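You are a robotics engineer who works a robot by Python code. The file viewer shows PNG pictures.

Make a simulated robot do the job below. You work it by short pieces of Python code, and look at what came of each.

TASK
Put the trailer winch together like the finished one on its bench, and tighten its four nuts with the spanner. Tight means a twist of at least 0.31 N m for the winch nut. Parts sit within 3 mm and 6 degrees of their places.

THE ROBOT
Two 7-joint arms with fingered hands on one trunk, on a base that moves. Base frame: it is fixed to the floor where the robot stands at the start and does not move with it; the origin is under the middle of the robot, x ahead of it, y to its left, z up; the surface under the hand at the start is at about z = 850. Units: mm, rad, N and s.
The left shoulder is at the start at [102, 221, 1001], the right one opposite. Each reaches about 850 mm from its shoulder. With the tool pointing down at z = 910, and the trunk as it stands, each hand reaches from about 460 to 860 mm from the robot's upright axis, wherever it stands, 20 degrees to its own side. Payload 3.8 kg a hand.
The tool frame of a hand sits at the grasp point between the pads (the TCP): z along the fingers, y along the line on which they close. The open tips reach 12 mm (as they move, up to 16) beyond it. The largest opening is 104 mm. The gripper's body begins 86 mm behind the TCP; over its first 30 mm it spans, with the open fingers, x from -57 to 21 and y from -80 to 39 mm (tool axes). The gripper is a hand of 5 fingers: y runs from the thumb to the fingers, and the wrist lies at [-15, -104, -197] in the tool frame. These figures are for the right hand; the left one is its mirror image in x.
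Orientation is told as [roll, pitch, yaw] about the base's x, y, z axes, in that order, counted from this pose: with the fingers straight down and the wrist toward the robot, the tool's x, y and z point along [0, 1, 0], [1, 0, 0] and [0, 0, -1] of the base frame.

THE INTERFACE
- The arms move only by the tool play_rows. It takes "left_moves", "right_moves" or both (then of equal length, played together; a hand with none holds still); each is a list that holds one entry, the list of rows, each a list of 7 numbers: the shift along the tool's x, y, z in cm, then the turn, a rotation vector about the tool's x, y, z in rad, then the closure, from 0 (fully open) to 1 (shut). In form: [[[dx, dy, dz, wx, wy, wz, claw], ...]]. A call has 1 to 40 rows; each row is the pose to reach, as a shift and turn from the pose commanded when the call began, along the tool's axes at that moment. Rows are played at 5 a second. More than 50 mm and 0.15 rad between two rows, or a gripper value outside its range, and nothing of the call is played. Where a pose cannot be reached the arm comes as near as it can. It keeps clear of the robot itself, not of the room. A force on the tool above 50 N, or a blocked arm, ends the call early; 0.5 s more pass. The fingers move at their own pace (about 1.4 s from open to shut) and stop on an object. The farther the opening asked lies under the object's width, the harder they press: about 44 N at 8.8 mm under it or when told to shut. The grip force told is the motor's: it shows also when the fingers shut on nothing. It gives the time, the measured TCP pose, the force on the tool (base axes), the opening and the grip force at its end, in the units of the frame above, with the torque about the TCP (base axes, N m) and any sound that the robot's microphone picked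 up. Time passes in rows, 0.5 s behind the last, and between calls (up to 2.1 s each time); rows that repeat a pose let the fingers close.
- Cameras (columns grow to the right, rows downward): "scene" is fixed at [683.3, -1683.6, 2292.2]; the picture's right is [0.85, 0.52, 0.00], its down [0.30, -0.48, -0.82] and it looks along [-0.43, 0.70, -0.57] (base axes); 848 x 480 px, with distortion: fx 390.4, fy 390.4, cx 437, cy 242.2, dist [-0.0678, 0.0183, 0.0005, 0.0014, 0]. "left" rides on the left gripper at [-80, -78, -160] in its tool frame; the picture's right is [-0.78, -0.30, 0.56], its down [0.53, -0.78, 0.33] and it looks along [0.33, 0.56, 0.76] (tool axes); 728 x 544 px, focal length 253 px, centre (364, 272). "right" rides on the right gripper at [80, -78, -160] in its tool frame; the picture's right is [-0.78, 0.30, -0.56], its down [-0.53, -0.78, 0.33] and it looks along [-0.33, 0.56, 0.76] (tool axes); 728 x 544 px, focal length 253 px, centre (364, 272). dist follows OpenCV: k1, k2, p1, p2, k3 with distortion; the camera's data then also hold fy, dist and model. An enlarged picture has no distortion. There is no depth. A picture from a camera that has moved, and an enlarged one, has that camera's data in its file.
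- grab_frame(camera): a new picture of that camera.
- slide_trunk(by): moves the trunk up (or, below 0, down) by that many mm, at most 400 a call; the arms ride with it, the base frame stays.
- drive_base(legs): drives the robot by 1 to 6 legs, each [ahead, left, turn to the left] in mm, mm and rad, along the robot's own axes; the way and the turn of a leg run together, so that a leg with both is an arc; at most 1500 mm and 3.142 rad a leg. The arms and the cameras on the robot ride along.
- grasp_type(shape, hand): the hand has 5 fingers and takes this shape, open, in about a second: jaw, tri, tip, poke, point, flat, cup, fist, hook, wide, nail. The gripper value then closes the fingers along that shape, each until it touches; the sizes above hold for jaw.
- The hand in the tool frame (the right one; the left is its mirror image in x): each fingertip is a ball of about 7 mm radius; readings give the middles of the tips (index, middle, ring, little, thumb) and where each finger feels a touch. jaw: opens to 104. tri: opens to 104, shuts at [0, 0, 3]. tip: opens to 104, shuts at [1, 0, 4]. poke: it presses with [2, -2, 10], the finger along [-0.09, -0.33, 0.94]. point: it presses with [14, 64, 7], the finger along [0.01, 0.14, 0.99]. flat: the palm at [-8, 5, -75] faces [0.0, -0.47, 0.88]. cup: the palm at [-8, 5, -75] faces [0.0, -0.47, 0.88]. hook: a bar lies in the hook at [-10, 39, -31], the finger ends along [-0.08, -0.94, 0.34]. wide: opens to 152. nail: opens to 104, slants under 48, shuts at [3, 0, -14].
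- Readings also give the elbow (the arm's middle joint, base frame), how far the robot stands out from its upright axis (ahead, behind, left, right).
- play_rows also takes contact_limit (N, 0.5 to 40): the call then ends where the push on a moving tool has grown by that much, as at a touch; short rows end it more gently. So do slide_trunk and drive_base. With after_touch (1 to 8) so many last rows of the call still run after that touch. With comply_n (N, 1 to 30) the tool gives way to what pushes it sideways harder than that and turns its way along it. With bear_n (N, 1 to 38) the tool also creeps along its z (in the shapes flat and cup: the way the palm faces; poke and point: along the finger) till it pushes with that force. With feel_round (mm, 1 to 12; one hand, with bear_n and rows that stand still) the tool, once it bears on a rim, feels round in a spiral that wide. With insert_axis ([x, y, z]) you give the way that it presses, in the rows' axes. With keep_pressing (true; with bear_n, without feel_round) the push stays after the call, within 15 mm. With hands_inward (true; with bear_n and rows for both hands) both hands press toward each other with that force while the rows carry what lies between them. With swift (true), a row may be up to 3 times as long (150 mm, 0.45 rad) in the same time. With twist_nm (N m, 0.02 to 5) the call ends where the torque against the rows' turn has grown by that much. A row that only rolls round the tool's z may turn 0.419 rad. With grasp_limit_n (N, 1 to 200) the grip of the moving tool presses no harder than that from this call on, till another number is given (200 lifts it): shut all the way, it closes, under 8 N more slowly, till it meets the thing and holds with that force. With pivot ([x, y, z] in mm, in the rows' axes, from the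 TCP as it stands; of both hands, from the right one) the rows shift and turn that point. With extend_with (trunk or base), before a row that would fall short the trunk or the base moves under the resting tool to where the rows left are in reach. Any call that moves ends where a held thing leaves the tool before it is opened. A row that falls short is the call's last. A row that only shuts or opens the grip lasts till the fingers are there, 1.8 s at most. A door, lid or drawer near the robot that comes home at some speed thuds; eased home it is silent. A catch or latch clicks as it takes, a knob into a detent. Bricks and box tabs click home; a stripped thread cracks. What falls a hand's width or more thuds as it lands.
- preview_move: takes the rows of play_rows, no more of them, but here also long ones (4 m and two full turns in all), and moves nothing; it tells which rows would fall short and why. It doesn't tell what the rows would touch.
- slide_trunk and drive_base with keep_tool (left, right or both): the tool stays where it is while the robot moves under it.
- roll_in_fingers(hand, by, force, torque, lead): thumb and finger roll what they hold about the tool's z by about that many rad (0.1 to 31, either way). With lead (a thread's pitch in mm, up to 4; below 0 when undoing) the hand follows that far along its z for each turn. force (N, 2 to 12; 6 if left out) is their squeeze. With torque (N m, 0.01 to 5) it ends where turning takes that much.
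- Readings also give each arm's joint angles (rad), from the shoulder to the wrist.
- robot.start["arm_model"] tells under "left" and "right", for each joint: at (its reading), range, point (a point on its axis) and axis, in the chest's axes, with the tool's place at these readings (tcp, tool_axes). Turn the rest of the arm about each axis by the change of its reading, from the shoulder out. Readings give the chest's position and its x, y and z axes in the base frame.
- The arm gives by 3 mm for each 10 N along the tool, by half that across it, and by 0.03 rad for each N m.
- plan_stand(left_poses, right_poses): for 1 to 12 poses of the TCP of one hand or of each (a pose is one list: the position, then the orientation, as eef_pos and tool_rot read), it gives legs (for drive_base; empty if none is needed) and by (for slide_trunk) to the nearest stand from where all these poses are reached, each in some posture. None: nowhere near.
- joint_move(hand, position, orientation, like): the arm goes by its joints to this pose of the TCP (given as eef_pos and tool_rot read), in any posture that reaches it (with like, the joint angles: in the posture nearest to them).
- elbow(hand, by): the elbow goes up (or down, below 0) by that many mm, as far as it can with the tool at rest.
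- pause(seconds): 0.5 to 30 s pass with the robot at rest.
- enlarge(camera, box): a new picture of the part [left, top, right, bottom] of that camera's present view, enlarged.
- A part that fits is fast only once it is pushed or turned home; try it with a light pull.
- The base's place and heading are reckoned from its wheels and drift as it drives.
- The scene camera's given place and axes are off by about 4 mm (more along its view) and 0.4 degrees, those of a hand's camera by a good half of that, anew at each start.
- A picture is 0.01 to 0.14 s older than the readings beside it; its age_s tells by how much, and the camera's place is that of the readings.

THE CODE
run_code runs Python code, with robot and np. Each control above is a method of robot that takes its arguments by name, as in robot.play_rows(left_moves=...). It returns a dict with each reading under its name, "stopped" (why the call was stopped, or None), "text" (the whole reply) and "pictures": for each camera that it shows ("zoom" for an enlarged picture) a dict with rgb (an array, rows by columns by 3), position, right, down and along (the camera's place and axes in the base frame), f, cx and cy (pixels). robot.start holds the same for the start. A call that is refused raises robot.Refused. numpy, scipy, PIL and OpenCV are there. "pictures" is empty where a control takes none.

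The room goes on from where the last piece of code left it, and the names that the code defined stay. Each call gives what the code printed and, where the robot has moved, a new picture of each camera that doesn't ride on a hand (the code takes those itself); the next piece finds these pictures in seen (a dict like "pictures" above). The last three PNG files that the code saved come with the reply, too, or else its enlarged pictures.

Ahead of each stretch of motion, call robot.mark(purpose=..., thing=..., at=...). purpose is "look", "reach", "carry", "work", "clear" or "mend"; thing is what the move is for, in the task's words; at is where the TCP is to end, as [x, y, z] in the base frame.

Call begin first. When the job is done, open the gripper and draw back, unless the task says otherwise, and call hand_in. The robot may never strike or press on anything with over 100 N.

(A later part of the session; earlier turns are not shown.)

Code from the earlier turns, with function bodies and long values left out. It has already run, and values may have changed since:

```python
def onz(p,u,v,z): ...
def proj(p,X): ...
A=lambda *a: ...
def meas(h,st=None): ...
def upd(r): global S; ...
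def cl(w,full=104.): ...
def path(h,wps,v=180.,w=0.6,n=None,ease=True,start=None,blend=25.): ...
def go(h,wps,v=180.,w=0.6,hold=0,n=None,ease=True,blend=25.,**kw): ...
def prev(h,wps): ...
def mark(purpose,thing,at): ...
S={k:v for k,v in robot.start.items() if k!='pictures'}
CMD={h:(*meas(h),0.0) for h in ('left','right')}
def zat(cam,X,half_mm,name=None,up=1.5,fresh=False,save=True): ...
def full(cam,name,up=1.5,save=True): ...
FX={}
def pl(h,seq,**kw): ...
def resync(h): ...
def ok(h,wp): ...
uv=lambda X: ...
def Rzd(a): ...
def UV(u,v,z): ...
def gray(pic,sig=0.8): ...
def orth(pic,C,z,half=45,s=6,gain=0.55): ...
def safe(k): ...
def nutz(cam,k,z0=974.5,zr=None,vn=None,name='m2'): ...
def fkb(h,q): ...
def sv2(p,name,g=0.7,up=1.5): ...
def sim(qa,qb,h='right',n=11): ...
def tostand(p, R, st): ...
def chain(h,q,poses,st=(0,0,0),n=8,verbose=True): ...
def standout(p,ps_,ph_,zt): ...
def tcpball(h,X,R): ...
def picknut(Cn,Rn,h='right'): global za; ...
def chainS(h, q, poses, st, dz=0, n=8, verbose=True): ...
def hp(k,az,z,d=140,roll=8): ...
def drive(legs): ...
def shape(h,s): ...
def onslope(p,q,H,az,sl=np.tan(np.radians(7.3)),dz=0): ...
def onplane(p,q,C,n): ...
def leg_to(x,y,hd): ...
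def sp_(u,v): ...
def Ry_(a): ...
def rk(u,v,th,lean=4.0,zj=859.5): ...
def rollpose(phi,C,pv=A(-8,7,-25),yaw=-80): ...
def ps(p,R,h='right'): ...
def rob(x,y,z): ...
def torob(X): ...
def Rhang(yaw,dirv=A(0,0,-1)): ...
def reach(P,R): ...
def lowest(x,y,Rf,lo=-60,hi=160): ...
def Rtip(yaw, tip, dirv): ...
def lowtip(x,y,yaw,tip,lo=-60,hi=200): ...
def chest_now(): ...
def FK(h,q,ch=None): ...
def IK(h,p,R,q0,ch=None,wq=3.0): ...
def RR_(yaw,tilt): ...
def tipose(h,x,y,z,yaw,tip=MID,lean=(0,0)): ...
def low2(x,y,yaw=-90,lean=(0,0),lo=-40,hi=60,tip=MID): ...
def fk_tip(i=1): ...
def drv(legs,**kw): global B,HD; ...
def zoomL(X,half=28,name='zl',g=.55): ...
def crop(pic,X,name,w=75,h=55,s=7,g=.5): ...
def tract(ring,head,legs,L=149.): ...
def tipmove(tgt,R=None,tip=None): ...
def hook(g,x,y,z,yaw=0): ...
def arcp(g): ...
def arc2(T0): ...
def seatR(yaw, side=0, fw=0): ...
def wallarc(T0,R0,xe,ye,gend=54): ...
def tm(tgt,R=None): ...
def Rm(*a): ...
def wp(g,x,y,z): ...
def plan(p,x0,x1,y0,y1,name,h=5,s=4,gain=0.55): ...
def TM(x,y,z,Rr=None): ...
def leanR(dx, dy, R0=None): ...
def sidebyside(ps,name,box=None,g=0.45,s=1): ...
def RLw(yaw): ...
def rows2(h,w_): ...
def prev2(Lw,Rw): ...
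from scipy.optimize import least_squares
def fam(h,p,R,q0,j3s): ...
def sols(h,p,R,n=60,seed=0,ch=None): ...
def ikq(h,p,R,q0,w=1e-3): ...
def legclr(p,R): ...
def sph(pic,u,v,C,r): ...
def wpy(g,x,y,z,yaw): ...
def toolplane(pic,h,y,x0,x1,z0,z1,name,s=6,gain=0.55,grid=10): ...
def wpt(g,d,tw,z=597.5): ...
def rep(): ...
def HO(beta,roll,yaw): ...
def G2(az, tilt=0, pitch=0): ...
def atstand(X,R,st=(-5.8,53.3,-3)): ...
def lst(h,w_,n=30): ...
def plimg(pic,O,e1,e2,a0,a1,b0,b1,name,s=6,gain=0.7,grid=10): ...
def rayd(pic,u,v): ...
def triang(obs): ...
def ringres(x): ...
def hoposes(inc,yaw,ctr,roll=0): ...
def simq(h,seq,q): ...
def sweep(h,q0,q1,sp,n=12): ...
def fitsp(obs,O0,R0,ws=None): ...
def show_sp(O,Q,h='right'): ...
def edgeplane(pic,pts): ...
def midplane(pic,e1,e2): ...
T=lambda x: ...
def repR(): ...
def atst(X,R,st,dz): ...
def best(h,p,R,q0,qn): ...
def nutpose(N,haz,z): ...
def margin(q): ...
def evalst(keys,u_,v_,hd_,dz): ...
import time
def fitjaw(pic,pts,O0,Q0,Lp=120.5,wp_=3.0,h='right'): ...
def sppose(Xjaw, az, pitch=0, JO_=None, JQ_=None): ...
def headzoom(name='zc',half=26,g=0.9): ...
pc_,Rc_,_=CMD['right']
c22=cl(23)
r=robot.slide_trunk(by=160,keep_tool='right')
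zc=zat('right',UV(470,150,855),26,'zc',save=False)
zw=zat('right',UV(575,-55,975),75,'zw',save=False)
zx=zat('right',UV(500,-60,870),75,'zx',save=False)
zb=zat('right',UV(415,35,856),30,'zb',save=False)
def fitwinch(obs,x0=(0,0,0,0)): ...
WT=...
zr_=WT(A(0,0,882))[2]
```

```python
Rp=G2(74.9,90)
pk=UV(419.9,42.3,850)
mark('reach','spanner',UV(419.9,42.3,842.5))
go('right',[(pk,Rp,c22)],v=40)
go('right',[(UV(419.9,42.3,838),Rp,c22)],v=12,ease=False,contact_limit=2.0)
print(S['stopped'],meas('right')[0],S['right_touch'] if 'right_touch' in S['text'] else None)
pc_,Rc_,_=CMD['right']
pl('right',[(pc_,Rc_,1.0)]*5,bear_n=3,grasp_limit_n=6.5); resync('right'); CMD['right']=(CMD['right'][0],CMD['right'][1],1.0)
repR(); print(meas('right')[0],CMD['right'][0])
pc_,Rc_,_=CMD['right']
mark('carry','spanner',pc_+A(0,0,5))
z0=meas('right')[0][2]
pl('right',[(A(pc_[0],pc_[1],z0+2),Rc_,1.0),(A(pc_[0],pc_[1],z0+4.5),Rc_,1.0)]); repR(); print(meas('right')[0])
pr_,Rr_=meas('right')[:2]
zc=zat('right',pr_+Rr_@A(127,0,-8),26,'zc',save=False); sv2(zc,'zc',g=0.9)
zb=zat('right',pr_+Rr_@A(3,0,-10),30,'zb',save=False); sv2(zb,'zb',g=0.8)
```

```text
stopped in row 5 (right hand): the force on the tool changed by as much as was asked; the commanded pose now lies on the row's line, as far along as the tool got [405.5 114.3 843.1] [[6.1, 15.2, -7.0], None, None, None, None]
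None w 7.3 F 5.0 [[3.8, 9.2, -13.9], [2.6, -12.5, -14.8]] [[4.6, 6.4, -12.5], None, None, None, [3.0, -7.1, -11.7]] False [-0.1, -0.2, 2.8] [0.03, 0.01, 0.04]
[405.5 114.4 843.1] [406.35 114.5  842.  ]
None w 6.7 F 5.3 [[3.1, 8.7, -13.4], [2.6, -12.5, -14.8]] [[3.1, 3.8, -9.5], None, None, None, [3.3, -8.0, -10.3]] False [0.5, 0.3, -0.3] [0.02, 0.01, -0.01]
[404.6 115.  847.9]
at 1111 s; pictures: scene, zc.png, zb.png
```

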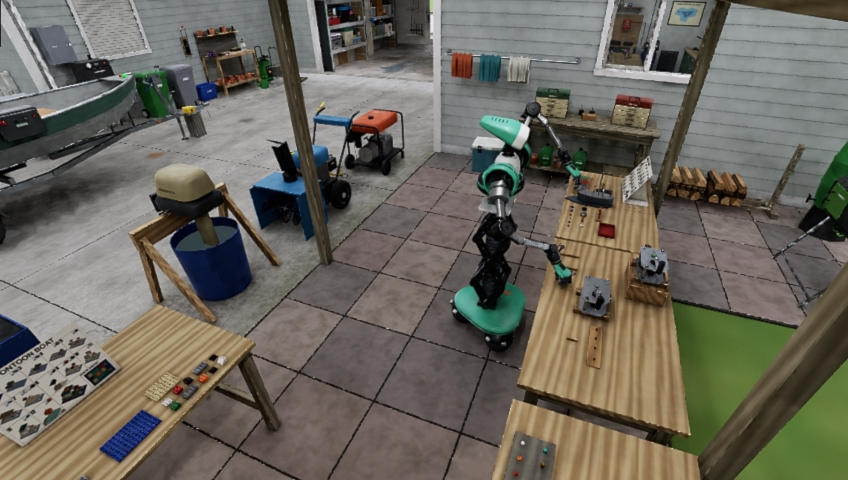

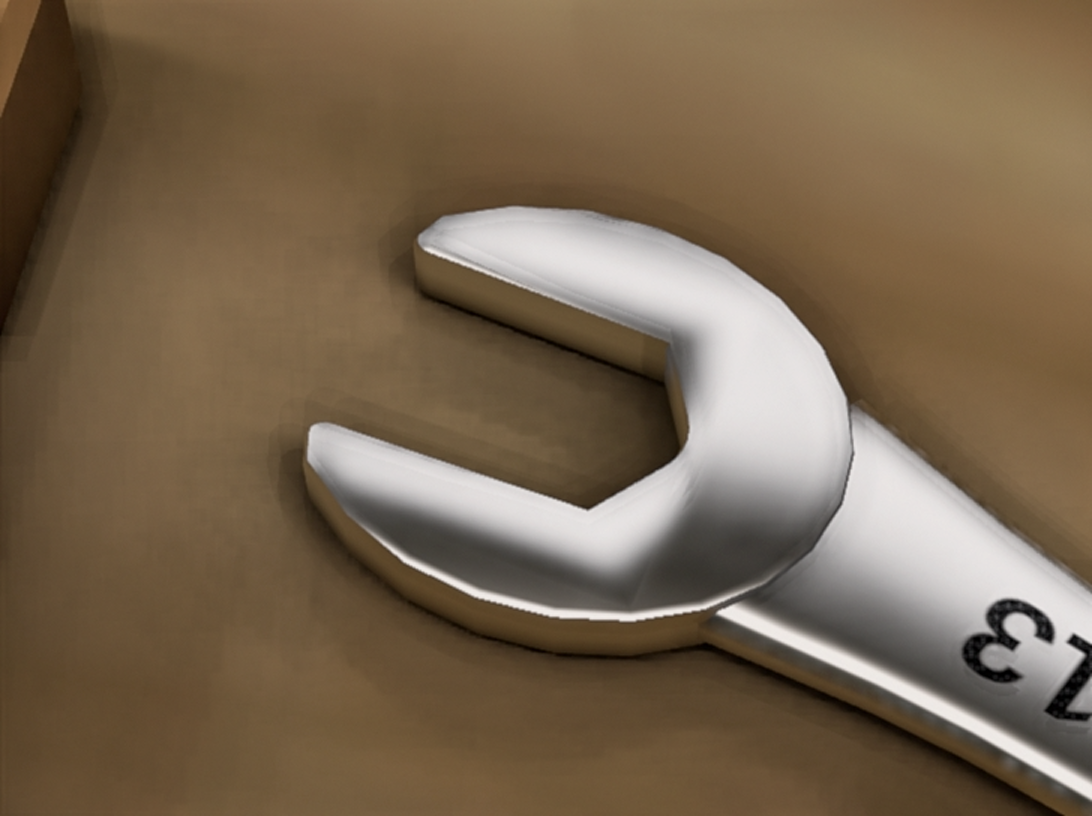

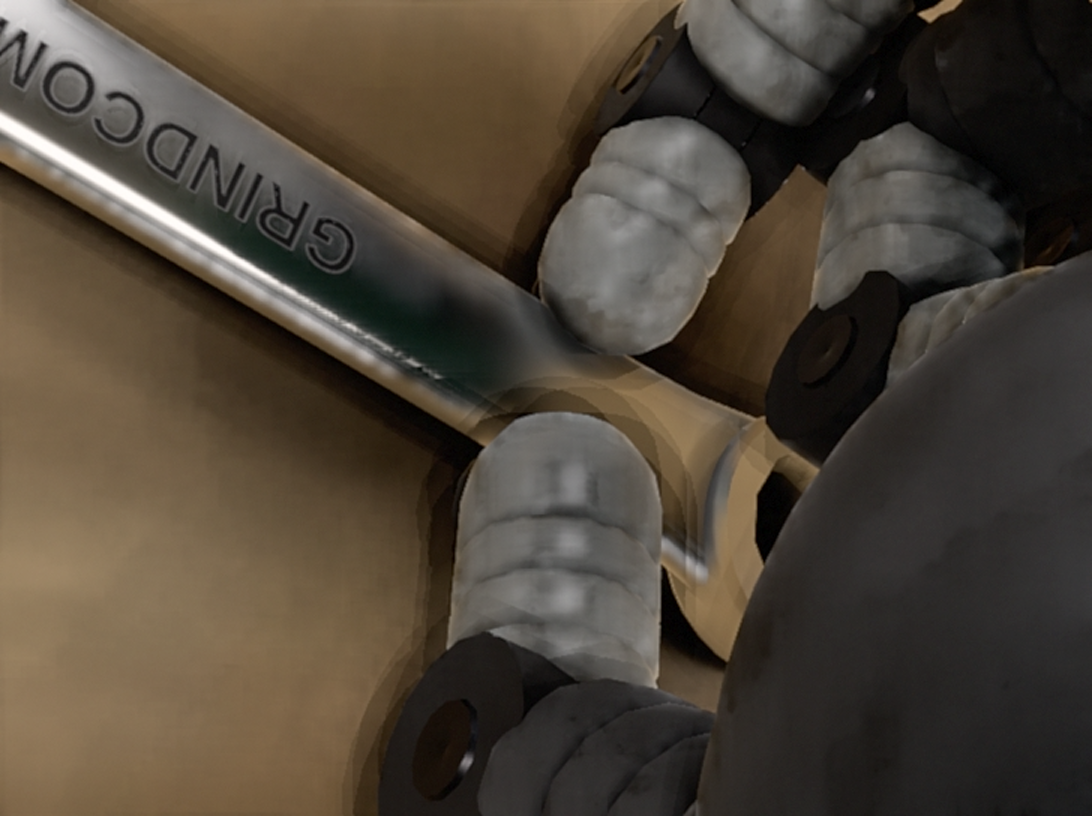

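```python
def rk2(Ju,Jv,th,z=847.5,L=127.3):
    t=np.radians(th); R_=G2(th+10,90)
    return (UV(Ju-L*np.cos(t),Jv-L*np.sin(t),z)+R_[:,1]*1.5,R_,1.0)
wr=[rk2(476,60,55),rk2(474,-10,38),rk2(474,-62,22),rk2(490,-92,8),rk2(515,-97,0)]
Rs=path('right',wr,v=70,w=0.35,blend=10); print(len(Rs))
full_=Rs+[rk2(617,-97,0),rk2(614,-67,12),rk2(590,-67,22),rk2(540,-67,30),rk2(475,-67,30)]
print(prev('right',full_).split('\n')[0])
if ok('right',Rs):
    mark('carry','spanner',wr[-1][0])
    pl('right',Rs); repR(); print(uv(meas('right')[0]),meas('right')[0][2],S['right_joint angles'])
    pR=full('right','R')
    zx=zat('right',UV(505,-88,860),75,'zx',save=False); sv2(zx,'zx',g=0.6)
```

```text
23
every row is in reach
None w 5.1 F 6.7 [[3.9, 7.1, -14.2], [2.6, -12.5, -14.8]] [[2.7, 2.8, -11.4], None, None, None, [4.2, -8.1, -8.4]] False [-0.4, 0.1, -0.6] [0.0, 0.0, 0.0]
[386.402 -98.291] 847.0 [0.403, 0.932, -0.813, 1.386, 0.403, -1.449, 2.039]
at 1116 s; pictures: scene, R.png, zx.png
```

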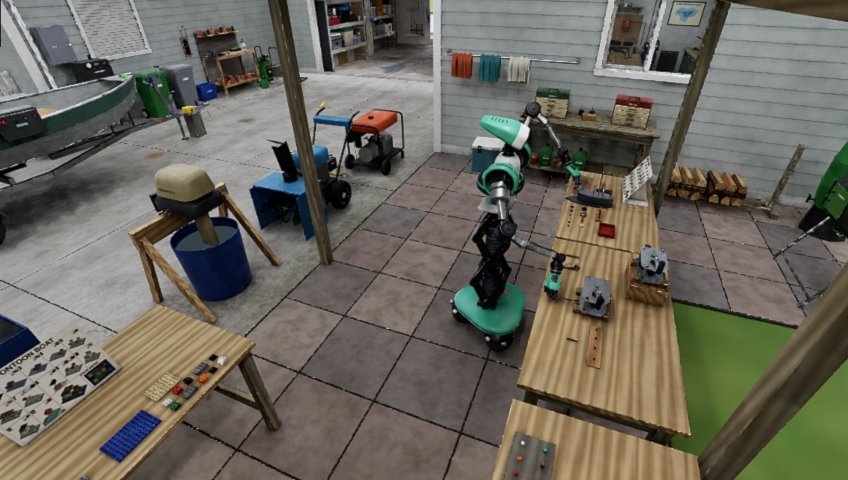

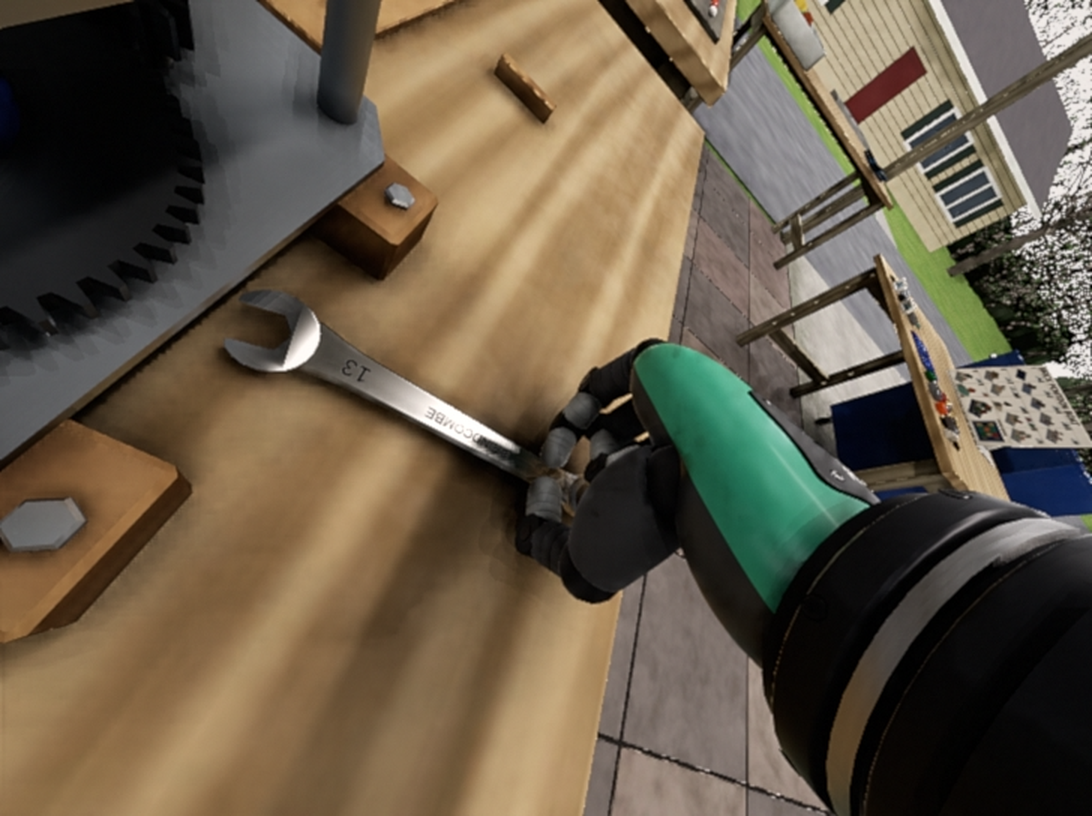

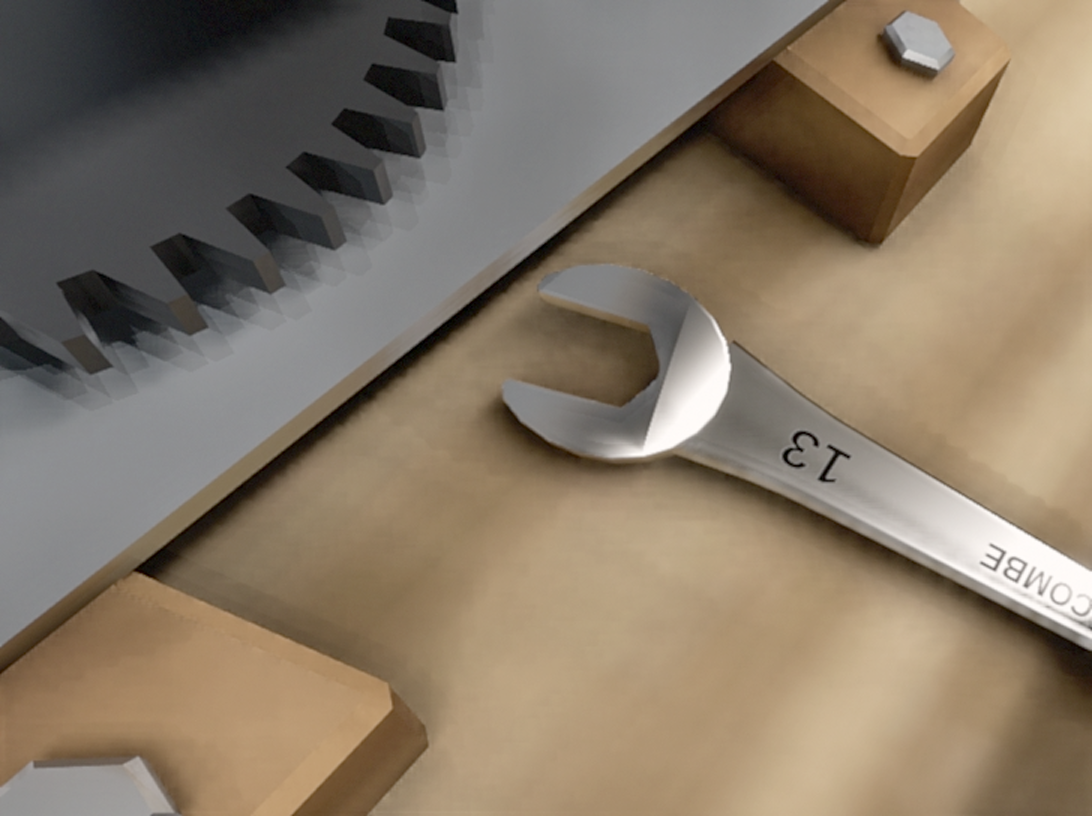

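```python
pr_,Rr_=meas('right')[:2]
JO=A(127,0,-8); JQ=np.diag([1,-1,-1.])@Rzd(15)
JO,JQ=fitjaw(zx,dict(tL=(505,381),cL=(621,406),cR=(649,328),tR=(541,291)),pr_+Rr_@JO,Rr_@JQ,Lp=124,wp_=0.5)
O_=pr_+Rr_@JO; print('J',uv(O_).round(1),O_[2])
print('J on 855.5',uv(onz(zx,612/1.5,361/1.5,855.5)).round(1))
for nm,(a,b,z) in dict(Lrun_in=(136,572,877),Lrun_corner=(428,742,877),Rrun_foot=(872,243,850),Rrun_foot2=(703,124,850),bolt3=(918,38,884.5)).items(): print(nm,uv(onz(zx,a/1.5,b/1.5,z)).round(1))
print('cam',uv(zx['position']),zx['position'][2])
```

```text
res [ 1.4 -1.7 -0.4  1.2  0.5 -0.5 -1.6  1.   0.2 -0.6 -0.2]
jaw in tool [127.  -10.4 -13.6] droop 1.4 yaw -2.8 roll -11.5
J [513.5 -88.2] 860.3925887651021
J on 855.5 [514.1 -90.7]
Lrun_in [522.8 -35.6]
Lrun_corner [493.4 -31.8]
Rrun_foot [ 499.6 -142.8]
Rrun_foot2 [ 533.4 -143. ]
bolt3 [ 508.7 -159. ]
cam [467.207 -21.253] 1008.5
at 1116 s; pictures: none, as the robot has not moved
```

```python
def tp(u,v,th,z=847.3): return (UV(u,v,z),G2(th+10,90),1.0)
wr=[tp(425,-104,-3),tp(486,-104,-3)]
mark('work','spanner (rake for the green bush)',wr[-1][0])
go('right',wr,v=40,ease=False,blend=5,contact_limit=2.5); repR(); print(uv(meas('right')[0]),meas('right')[0][2])
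pR=full('right','R')
```

```text
None w 5.2 F 6.4 [[3.9, 7.1, -14.2], [2.6, -12.5, -14.8]] [[3.6, 2.6, -11.7], None, None, None, [2.2, -8.7, -7.6]] False [-0.8, -1.0, -0.8] [0.03, -0.01, 0.01]
[ 485.061 -103.705] 847.9
at 1120 s; pictures: scene, R.png
```

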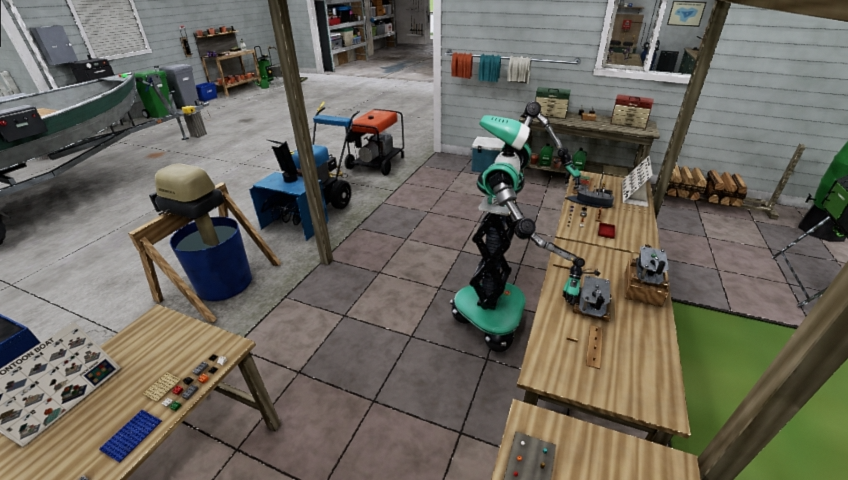

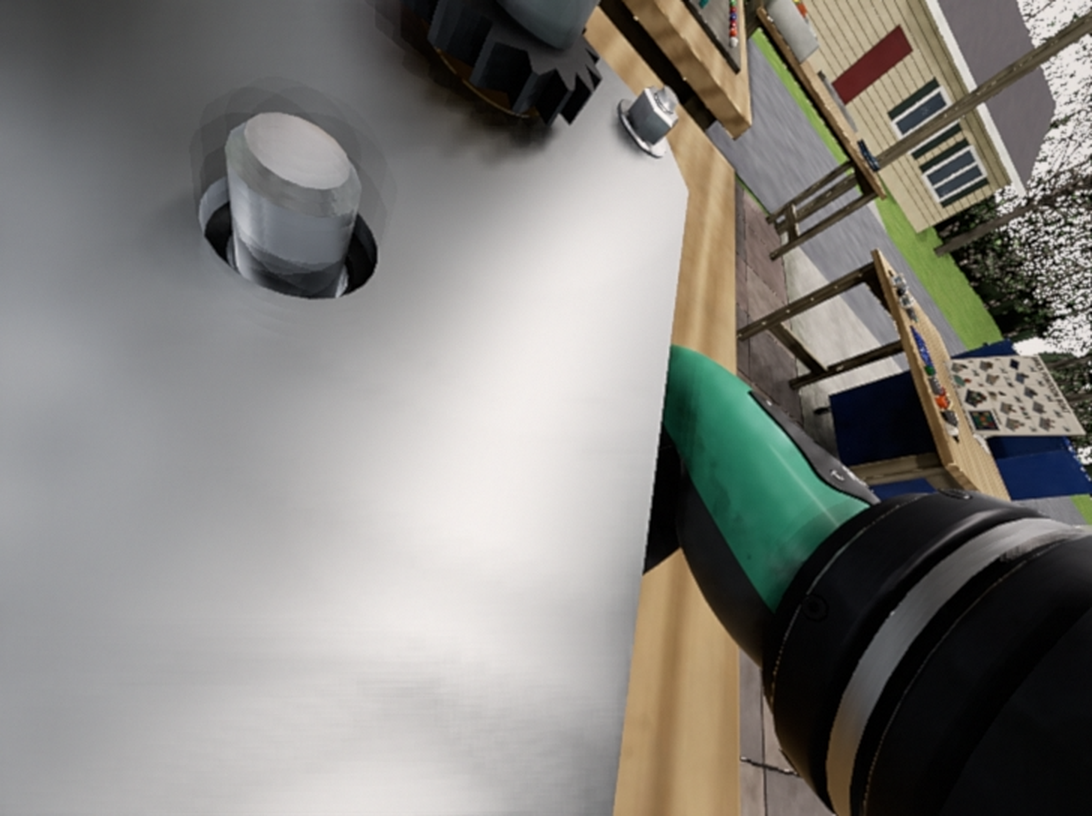

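```python
def tj(Ju,Jv,th,z=847.3):
    t=np.radians(th); return tp(Ju-127*np.cos(t),Jv-127*np.sin(t),th,z)
wr=[tj(607,-62,15),tj(590,-61,20),tj(565,-61,27),tj(530,-61,30),tj(500,-61,30)]
print([uv(w_[0]).round() for w_ in wr])
Rs=path('right',wr,v=32,w=0.16,blend=5,ease=False); print(len(Rs))
assert ok('right',Rs)
mark('work','green bush',wr[-1][0])
pl('right',Rs,contact_limit=3.0); repR(); print(uv(meas('right')[0]),meas('right')[0][2])
pR=full('right','R')
```

```text
[array([484., -95.]), array([ 471., -104.]), array([ 452., -119.]), array([ 420., -124.]), array([ 390., -124.])]
27
stopped in row 9 (right hand): the force on the tool changed by as much as was asked; the commanded pose now lies on the row's line, as far along as the tool got w 5.3 F 6.4 [[3.9, 7.1, -14.2], [2.0, -12.6, -14.9]] [[3.3, 3.6, -11.4], None, None, None, [5.3, -7.7, -7.7]] False [-2.8, 1.6, 1.0] [-0.05, -0.11, -0.06]
[483.131 -97.374] 846.7
at 1122 s; pictures: scene, R.png
```

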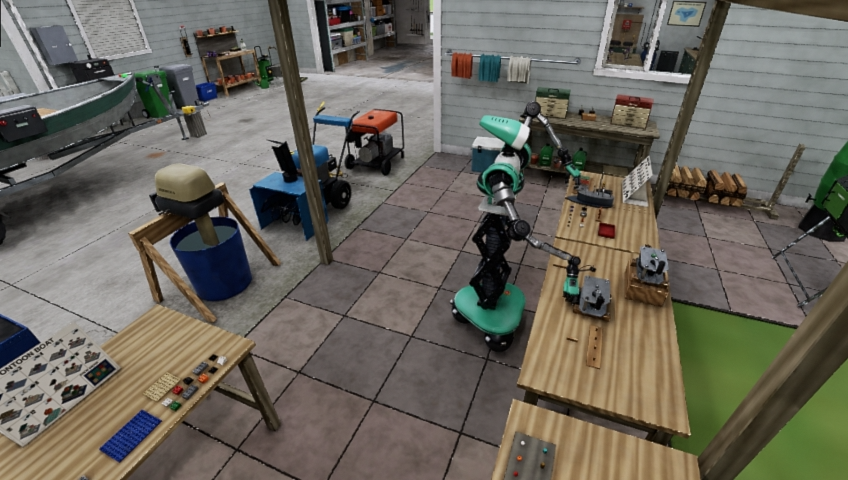

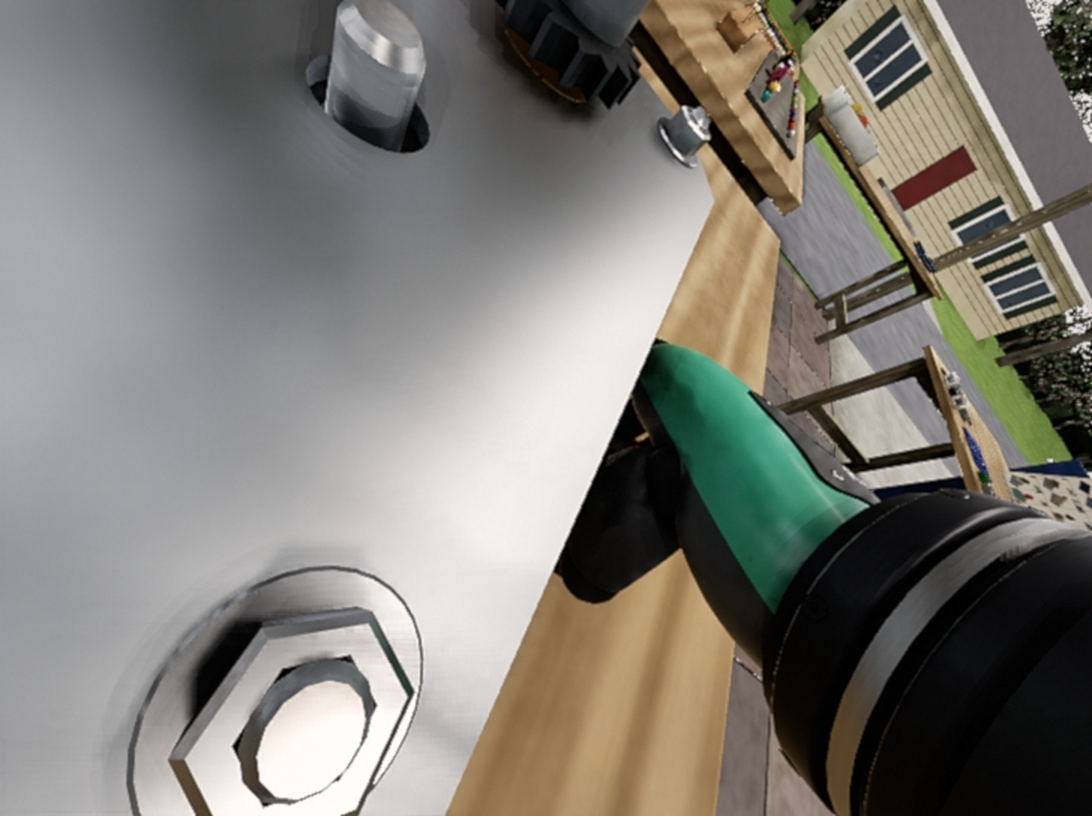

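```python
pB=full('right','R',save=False)
hx=[(262,627),(367,610),(412,692),(175,760)]
PB=[onz(pB,a/1.5,b/1.5,970.0) for a,b in hx]
for i,j in ((0,1),(1,2),(3,0)):
    d=PB[j]-PB[i]; print('edge',np.linalg.norm(d).round(2),'az',(np.degrees(np.arctan2(d[1],d[0]))%60).round(1))
print('studB',uv(onz(pB,311/1.5,741/1.5,973)).round(1))
wr=[tp(472,-92,15),tp(455,-104,21),tp(432,-118,27),tp(410,-124,30),tp(388,-124,30)]
Rs=path('right',wr,v=28,w=0.16,blend=5,ease=False); print(len(Rs))
assert ok('right',Rs)
mark('work','green bush',wr[-1][0])
pl('right',Rs,contact_limit=4.5); repR(); print(uv(meas('right')[0]),meas('right')[0][2])
pR=full('right','R')
```

```text
edge 6.94 az 47.0
edge 7.57 az 46.9
edge 7.37 az 49.4
studB [539.9   0.7]
20
None w 5.5 F 6.5 [[3.5, 9.8, -13.4], [2.0, -12.6, -14.9]] [[2.5, 5.1, -12.1], None, None, None, [-0.4, -8.4, -8.1]] False [0.2, 0.2, -0.1] [0.03, 0.01, 0.0]
[ 387.356 -124.556] 847.7
at 1127 s; pictures: scene, R.png
```

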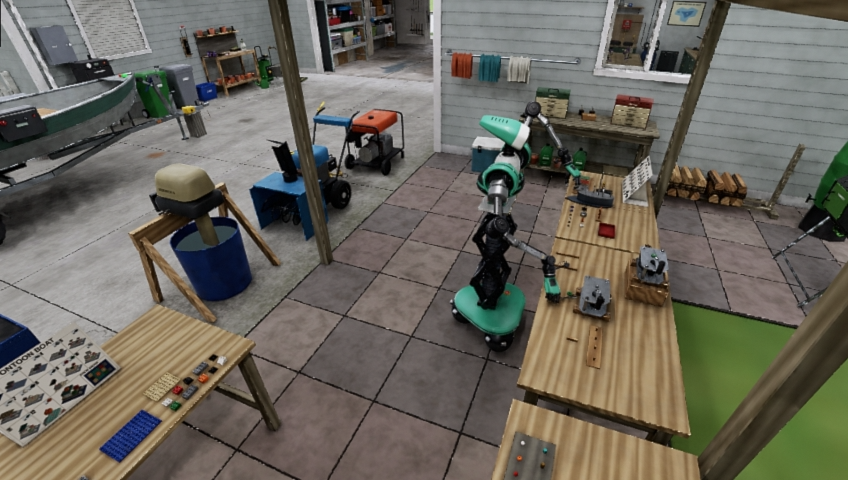

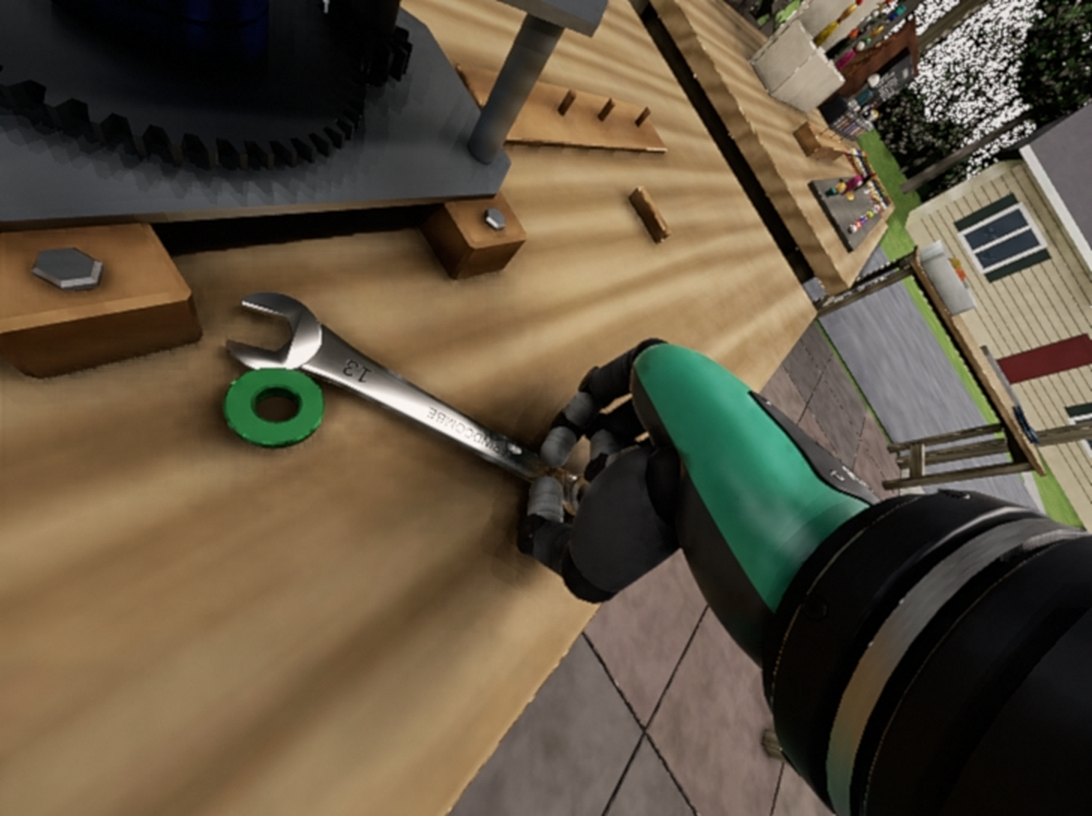

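```python
wr=[tp(364,-122,30)]
mark('work','green bush',wr[-1][0])
Rs=path('right',wr,v=30,ease=False)
w2=[tp(366,-145,27),tp(366,-205,33),tp(366,-205,33,844.5)]
Rs2=path('right',w2,v=70,blend=4,start=Rs[-1]) 
assert ok('right',Rs+Rs2)
pl('right',Rs+Rs2); repR()
pc_,Rc_,_=CMD['right']
mark('clear','spanner',pc_+A(0,0,40))
pl('right',[(pc_,Rc_,c22),(pc_+A(0,0,6),Rc_,c22),(pc_+A(0,0,22),Rc_,cl(30))])
pR=full('right','R')
zb=zat('right',UV(452,-45,860),28,'zb',save=False); sv2(zb,'zb',g=0.7)
```

```text
None w 4.9 F 6.2 [[2.8, 9.4, -11.8], [3.0, -11.9, -15.2]] [[1.8, 5.4, -9.1], None, None, None, [0.4, -6.3, -7.7]] False [0.2, -0.3, 2.3] [0.02, -0.02, 0.03]
at 1132 s; pictures: scene, R.png, zb.png
```

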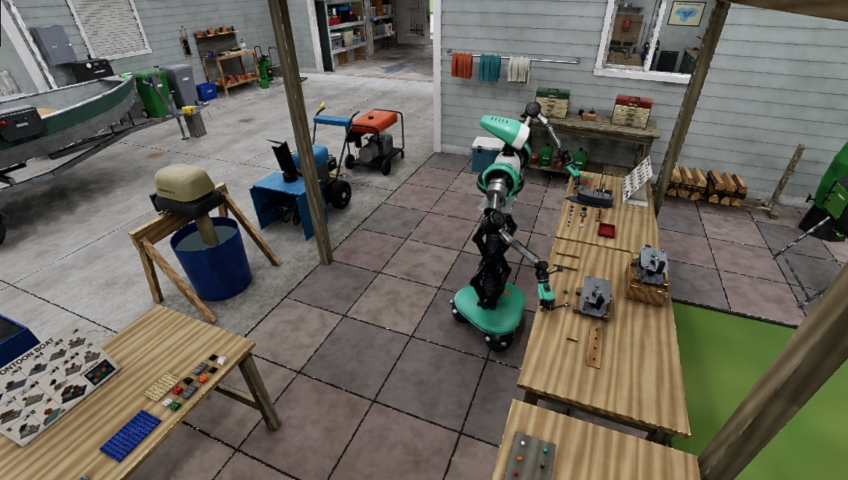

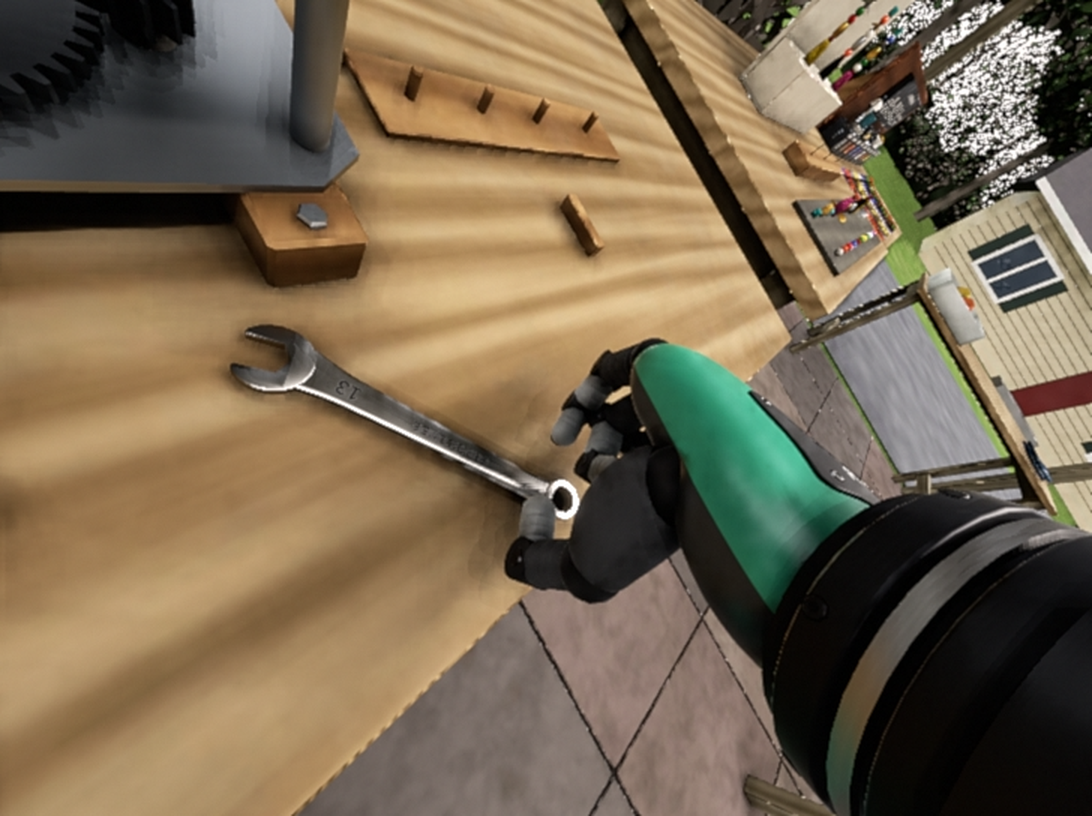

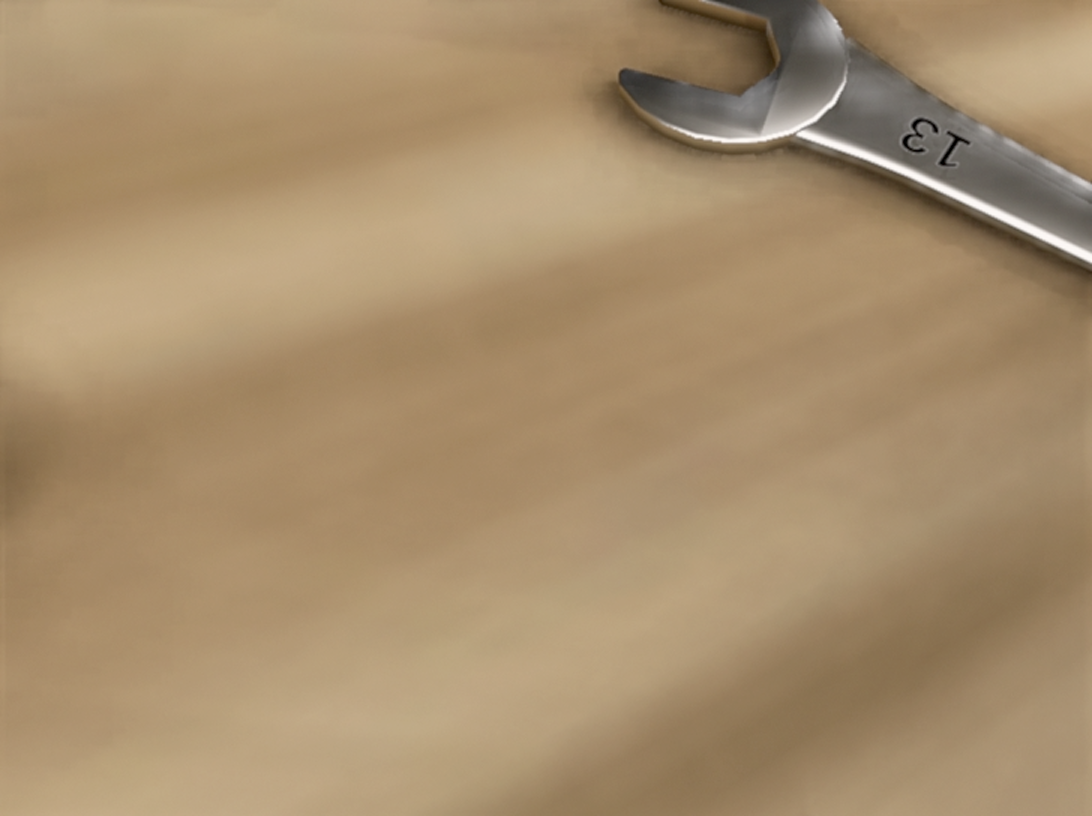

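```python
RB_=G2(75,90)
w_=[(UV(390,-170,885),G2(52,90),cl(40)),(UV(449,-47,878),RB_,cl(44))]
assert ok('right',path('right',w_))
mark('reach','green bush',UV(449,-47,846))
go('right',w_,v=150)
pr_,Rr_=meas('right')[:2]; print(S['right_fingertips'][0],S['right_fingertips'][4])
zb=zat('right',UV(449,-45,860),34,'zb',save=False); sv2(zb,'zb',g=0.7)
pR=full('right','R')
```

```text
[1.3, 28.7, -13.4] [0.1, -29.8, -15.5]
at 1134 s; pictures: scene, zb.png, R.png
```

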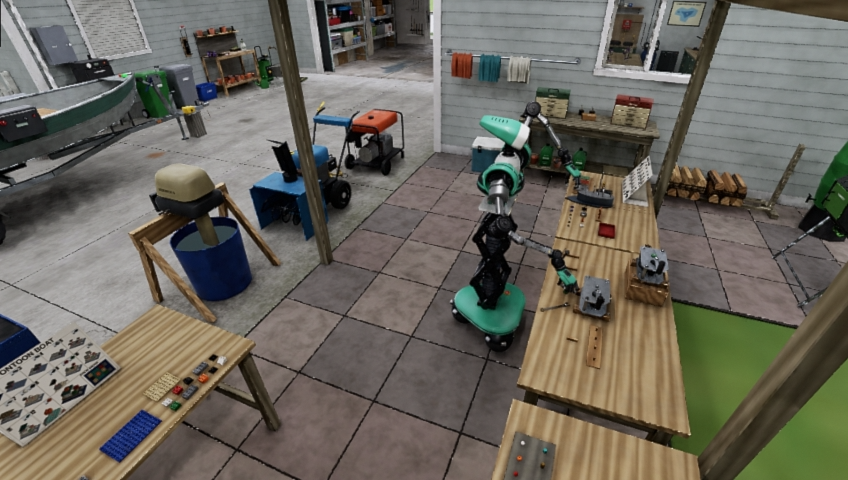

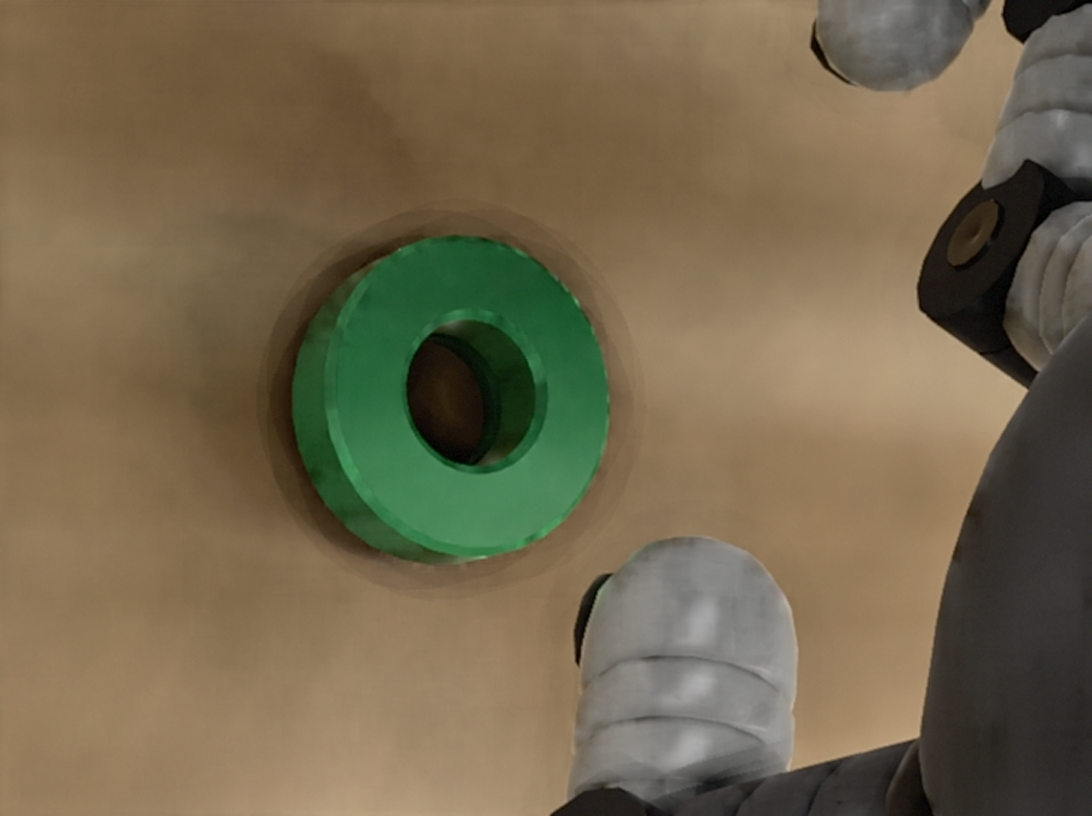

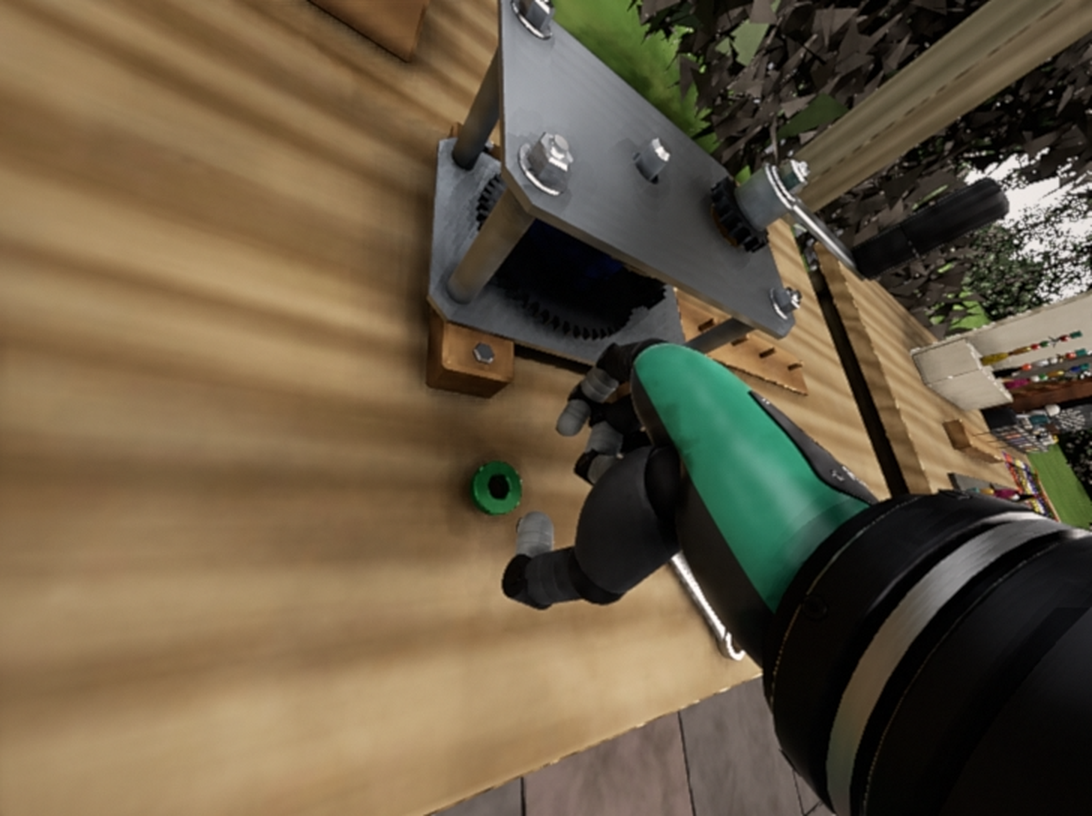

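```python
Cb=onz(zb,473/1.5,391/1.5,861.3)
e=[onz(zb,a/1.5,b/1.5,861.3) for a,b in ((460,236),(609,400),(478,555),(328,395))]
print('bush',uv(Cb).round(1),[np.linalg.norm(x-Cb).round(1) for x in e],(Rr_.T@(Cb-pr_)).round(1))
pc_,Rc_,_=CMD['right']
off=Rr_.T@(Cb-pr_)-A(1.6+1.2,-0.6,0); off[2]=0
tgb=pc_+Rc_@off; tgb[2]=845.0
print(uv(tgb))
mark('reach','green bush',tgb)
go('right',[(A(tgb[0],tgb[1],868),Rc_,cl(42)),(A(tgb[0],tgb[1],850),Rc_,cl(42))],v=50,blend=4)
go('right',[(tgb,Rc_,cl(42))],v=15,ease=False,contact_limit=2.5)
print(S['stopped'],meas('right')[0])
pc_,Rc_,_=CMD['right']
pl('right',[(pc_,Rc_,1.0)]*4,grasp_limit_n=7); repR()
pr_,Rr_=meas('right')[:2]
zb=zat('right',pr_+Rr_@A(2,0,-14),30,'zb',save=False); sv2(zb,'zb',g=0.7)
```

```text
bush [447.5 -34.2] [np.float64(13.7), np.float64(13.7), np.float64(13.8), np.float64(13.6)] [10.2 -5.6 16.8]
[447.6   -38.164]
None [448.7  40.1 845.2]
None w 20.1 F 6.8 [[2.5, 16.2, -13.7], [1.4, -19.6, -15.8]] [[4.0, 12.9, -13.1], None, None, None, [2.8, -13.2, -15.1]] False [-0.4, 0.4, 1.3] [-0.01, -0.03, -0.03]
at 1138 s; pictures: scene, zb.png
```

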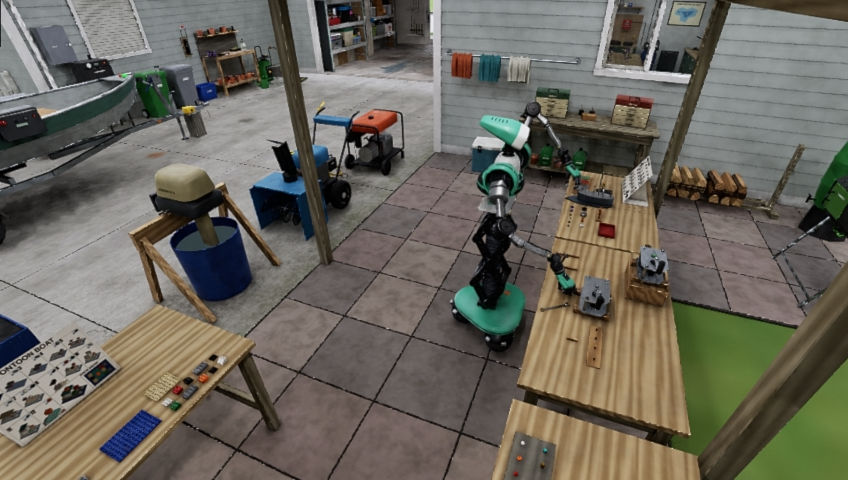

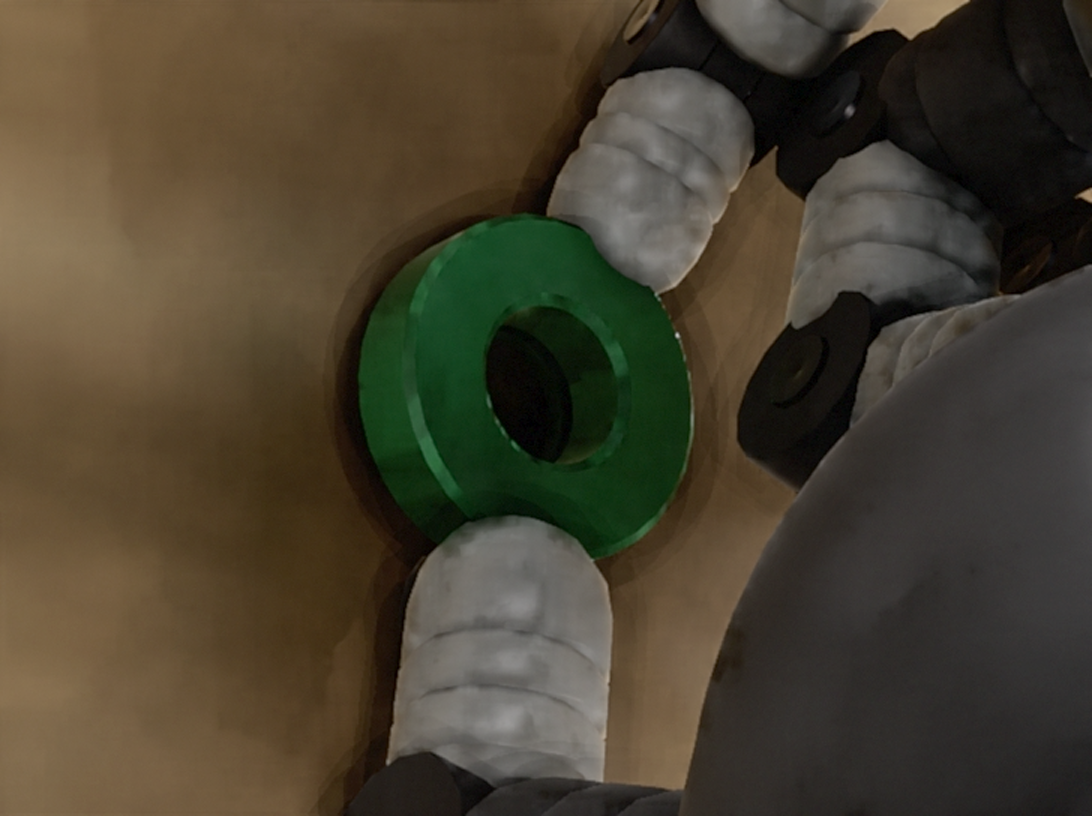

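```python
NP={k:WT(FX[n]) for k,n in dict(A='studA',B='studB',C='studC',W='pin',X='axle').items()}
def nutp(k,haz,L=78):
    N=NP[k]; a=np.radians(haz); return (A(N[0]+L*np.cos(a),N[1]+L*np.sin(a),986 if k=='W' else 954),G2(haz-180,90))
jobs={'X30':(A(NP['X'][0],NP['X'][1],957),G2(30,90)),'X30h':(A(NP['X'][0],NP['X'][1],1000),G2(30,90))}
for k,hs in dict(C=(250,190),W=(245,185),B=(245,185),A=(180,120,150)).items():
    for h_ in hs: jobs[k+str(h_)]=nutp(k,h_)
qn=A(0.6,0.9,-0.8,1.5,0.4,-1.2,1.6)
t0=time.time()
for keys,vs in ((('X30','X30h','C250','C190','W245','W185'),(240,310,380)),(('B245','B185'),(310,380,450)),(('A180','A150','A120'),(380,480,580))):
    res=[]
    for u_ in (30,80):
        for v_ in vs:
            for hd_ in (-10,10,25):
                m,qs=evalst(keys,u_,v_,hd_,0); res.append((round(m,2),u_,v_,hd_,qs))
    res.sort(key=lambda t:-t[0]); print(keys,round(time.time()-t0))
    for r_ in res[:6]: print('  ',r_[:4])
    print(np.round(res[0][4],2))
```

```text
('X30', 'X30h', 'C250', 'C190', 'W245', 'W185') 14
   (np.float64(0.6), 80, 380, 25)
   (np.float64(0.5), 30, 380, 25)
   (np.float64(0.41), 80, 310, 25)
   (np.float64(0.34), 80, 380, -10)
   (np.float64(0.32), 30, 310, -10)
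   (np.float64(0.32), 30, 310, 25)
[[ 0.38  1.4  -0.81  1.68  0.69 -1.35  1.95]
 [ 0.47  1.48 -0.84  1.75  0.77 -1.39  1.92]
 [ 0.23  1.85 -1.26  1.49  0.67 -0.11  1.64]
 [ 0.46  1.76 -1.22  1.78  0.92 -1.13  2.28]
 [ 0.43  1.86 -1.23  1.62  0.92 -0.4   1.39]
 [ 0.49  1.65 -1.02  1.77  0.97 -1.41  2.28]]
('B245', 'B185') 20
   (np.float64(0.47), 80, 450, 25)
   (np.float64(0.46), 30, 450, 25)
   (np.float64(0.32), 80, 380, 25)
   (np.float64(0.29), 30, 450, -10)
   (np.float64(0.24), 30, 380, 25)
   (np.float64(0.23), 80, 450, 10)
[[ 0.45  1.89 -1.35  1.89  0.44 -0.53  1.91]
 [ 0.41  1.63 -1.06  1.99  0.89 -1.47  2.53]]
('A180', 'A150', 'A120') 26
   (np.float64(0.0), 80, 480, 25)
   (np.float64(-0.01), 30, 380, 10)
   (np.float64(-0.04), 30, 380, -10)
   (np.float64(-0.04), 30, 480, 10)
   (np.float64(-0.04), 80, 380, 25)
   (np.float64(-0.04), 80, 580, -10)
[[ 0.37  1.3  -0.72  1.55  0.79 -1.63  2.25]
 [ 0.51  0.94 -0.52  1.23  0.65 -1.99  2.48]
 [ 0.91  0.72 -0.68  0.63  0.73 -2.01  2.76]]
at 1138 s; pictures: none, as the robot has not moved
```

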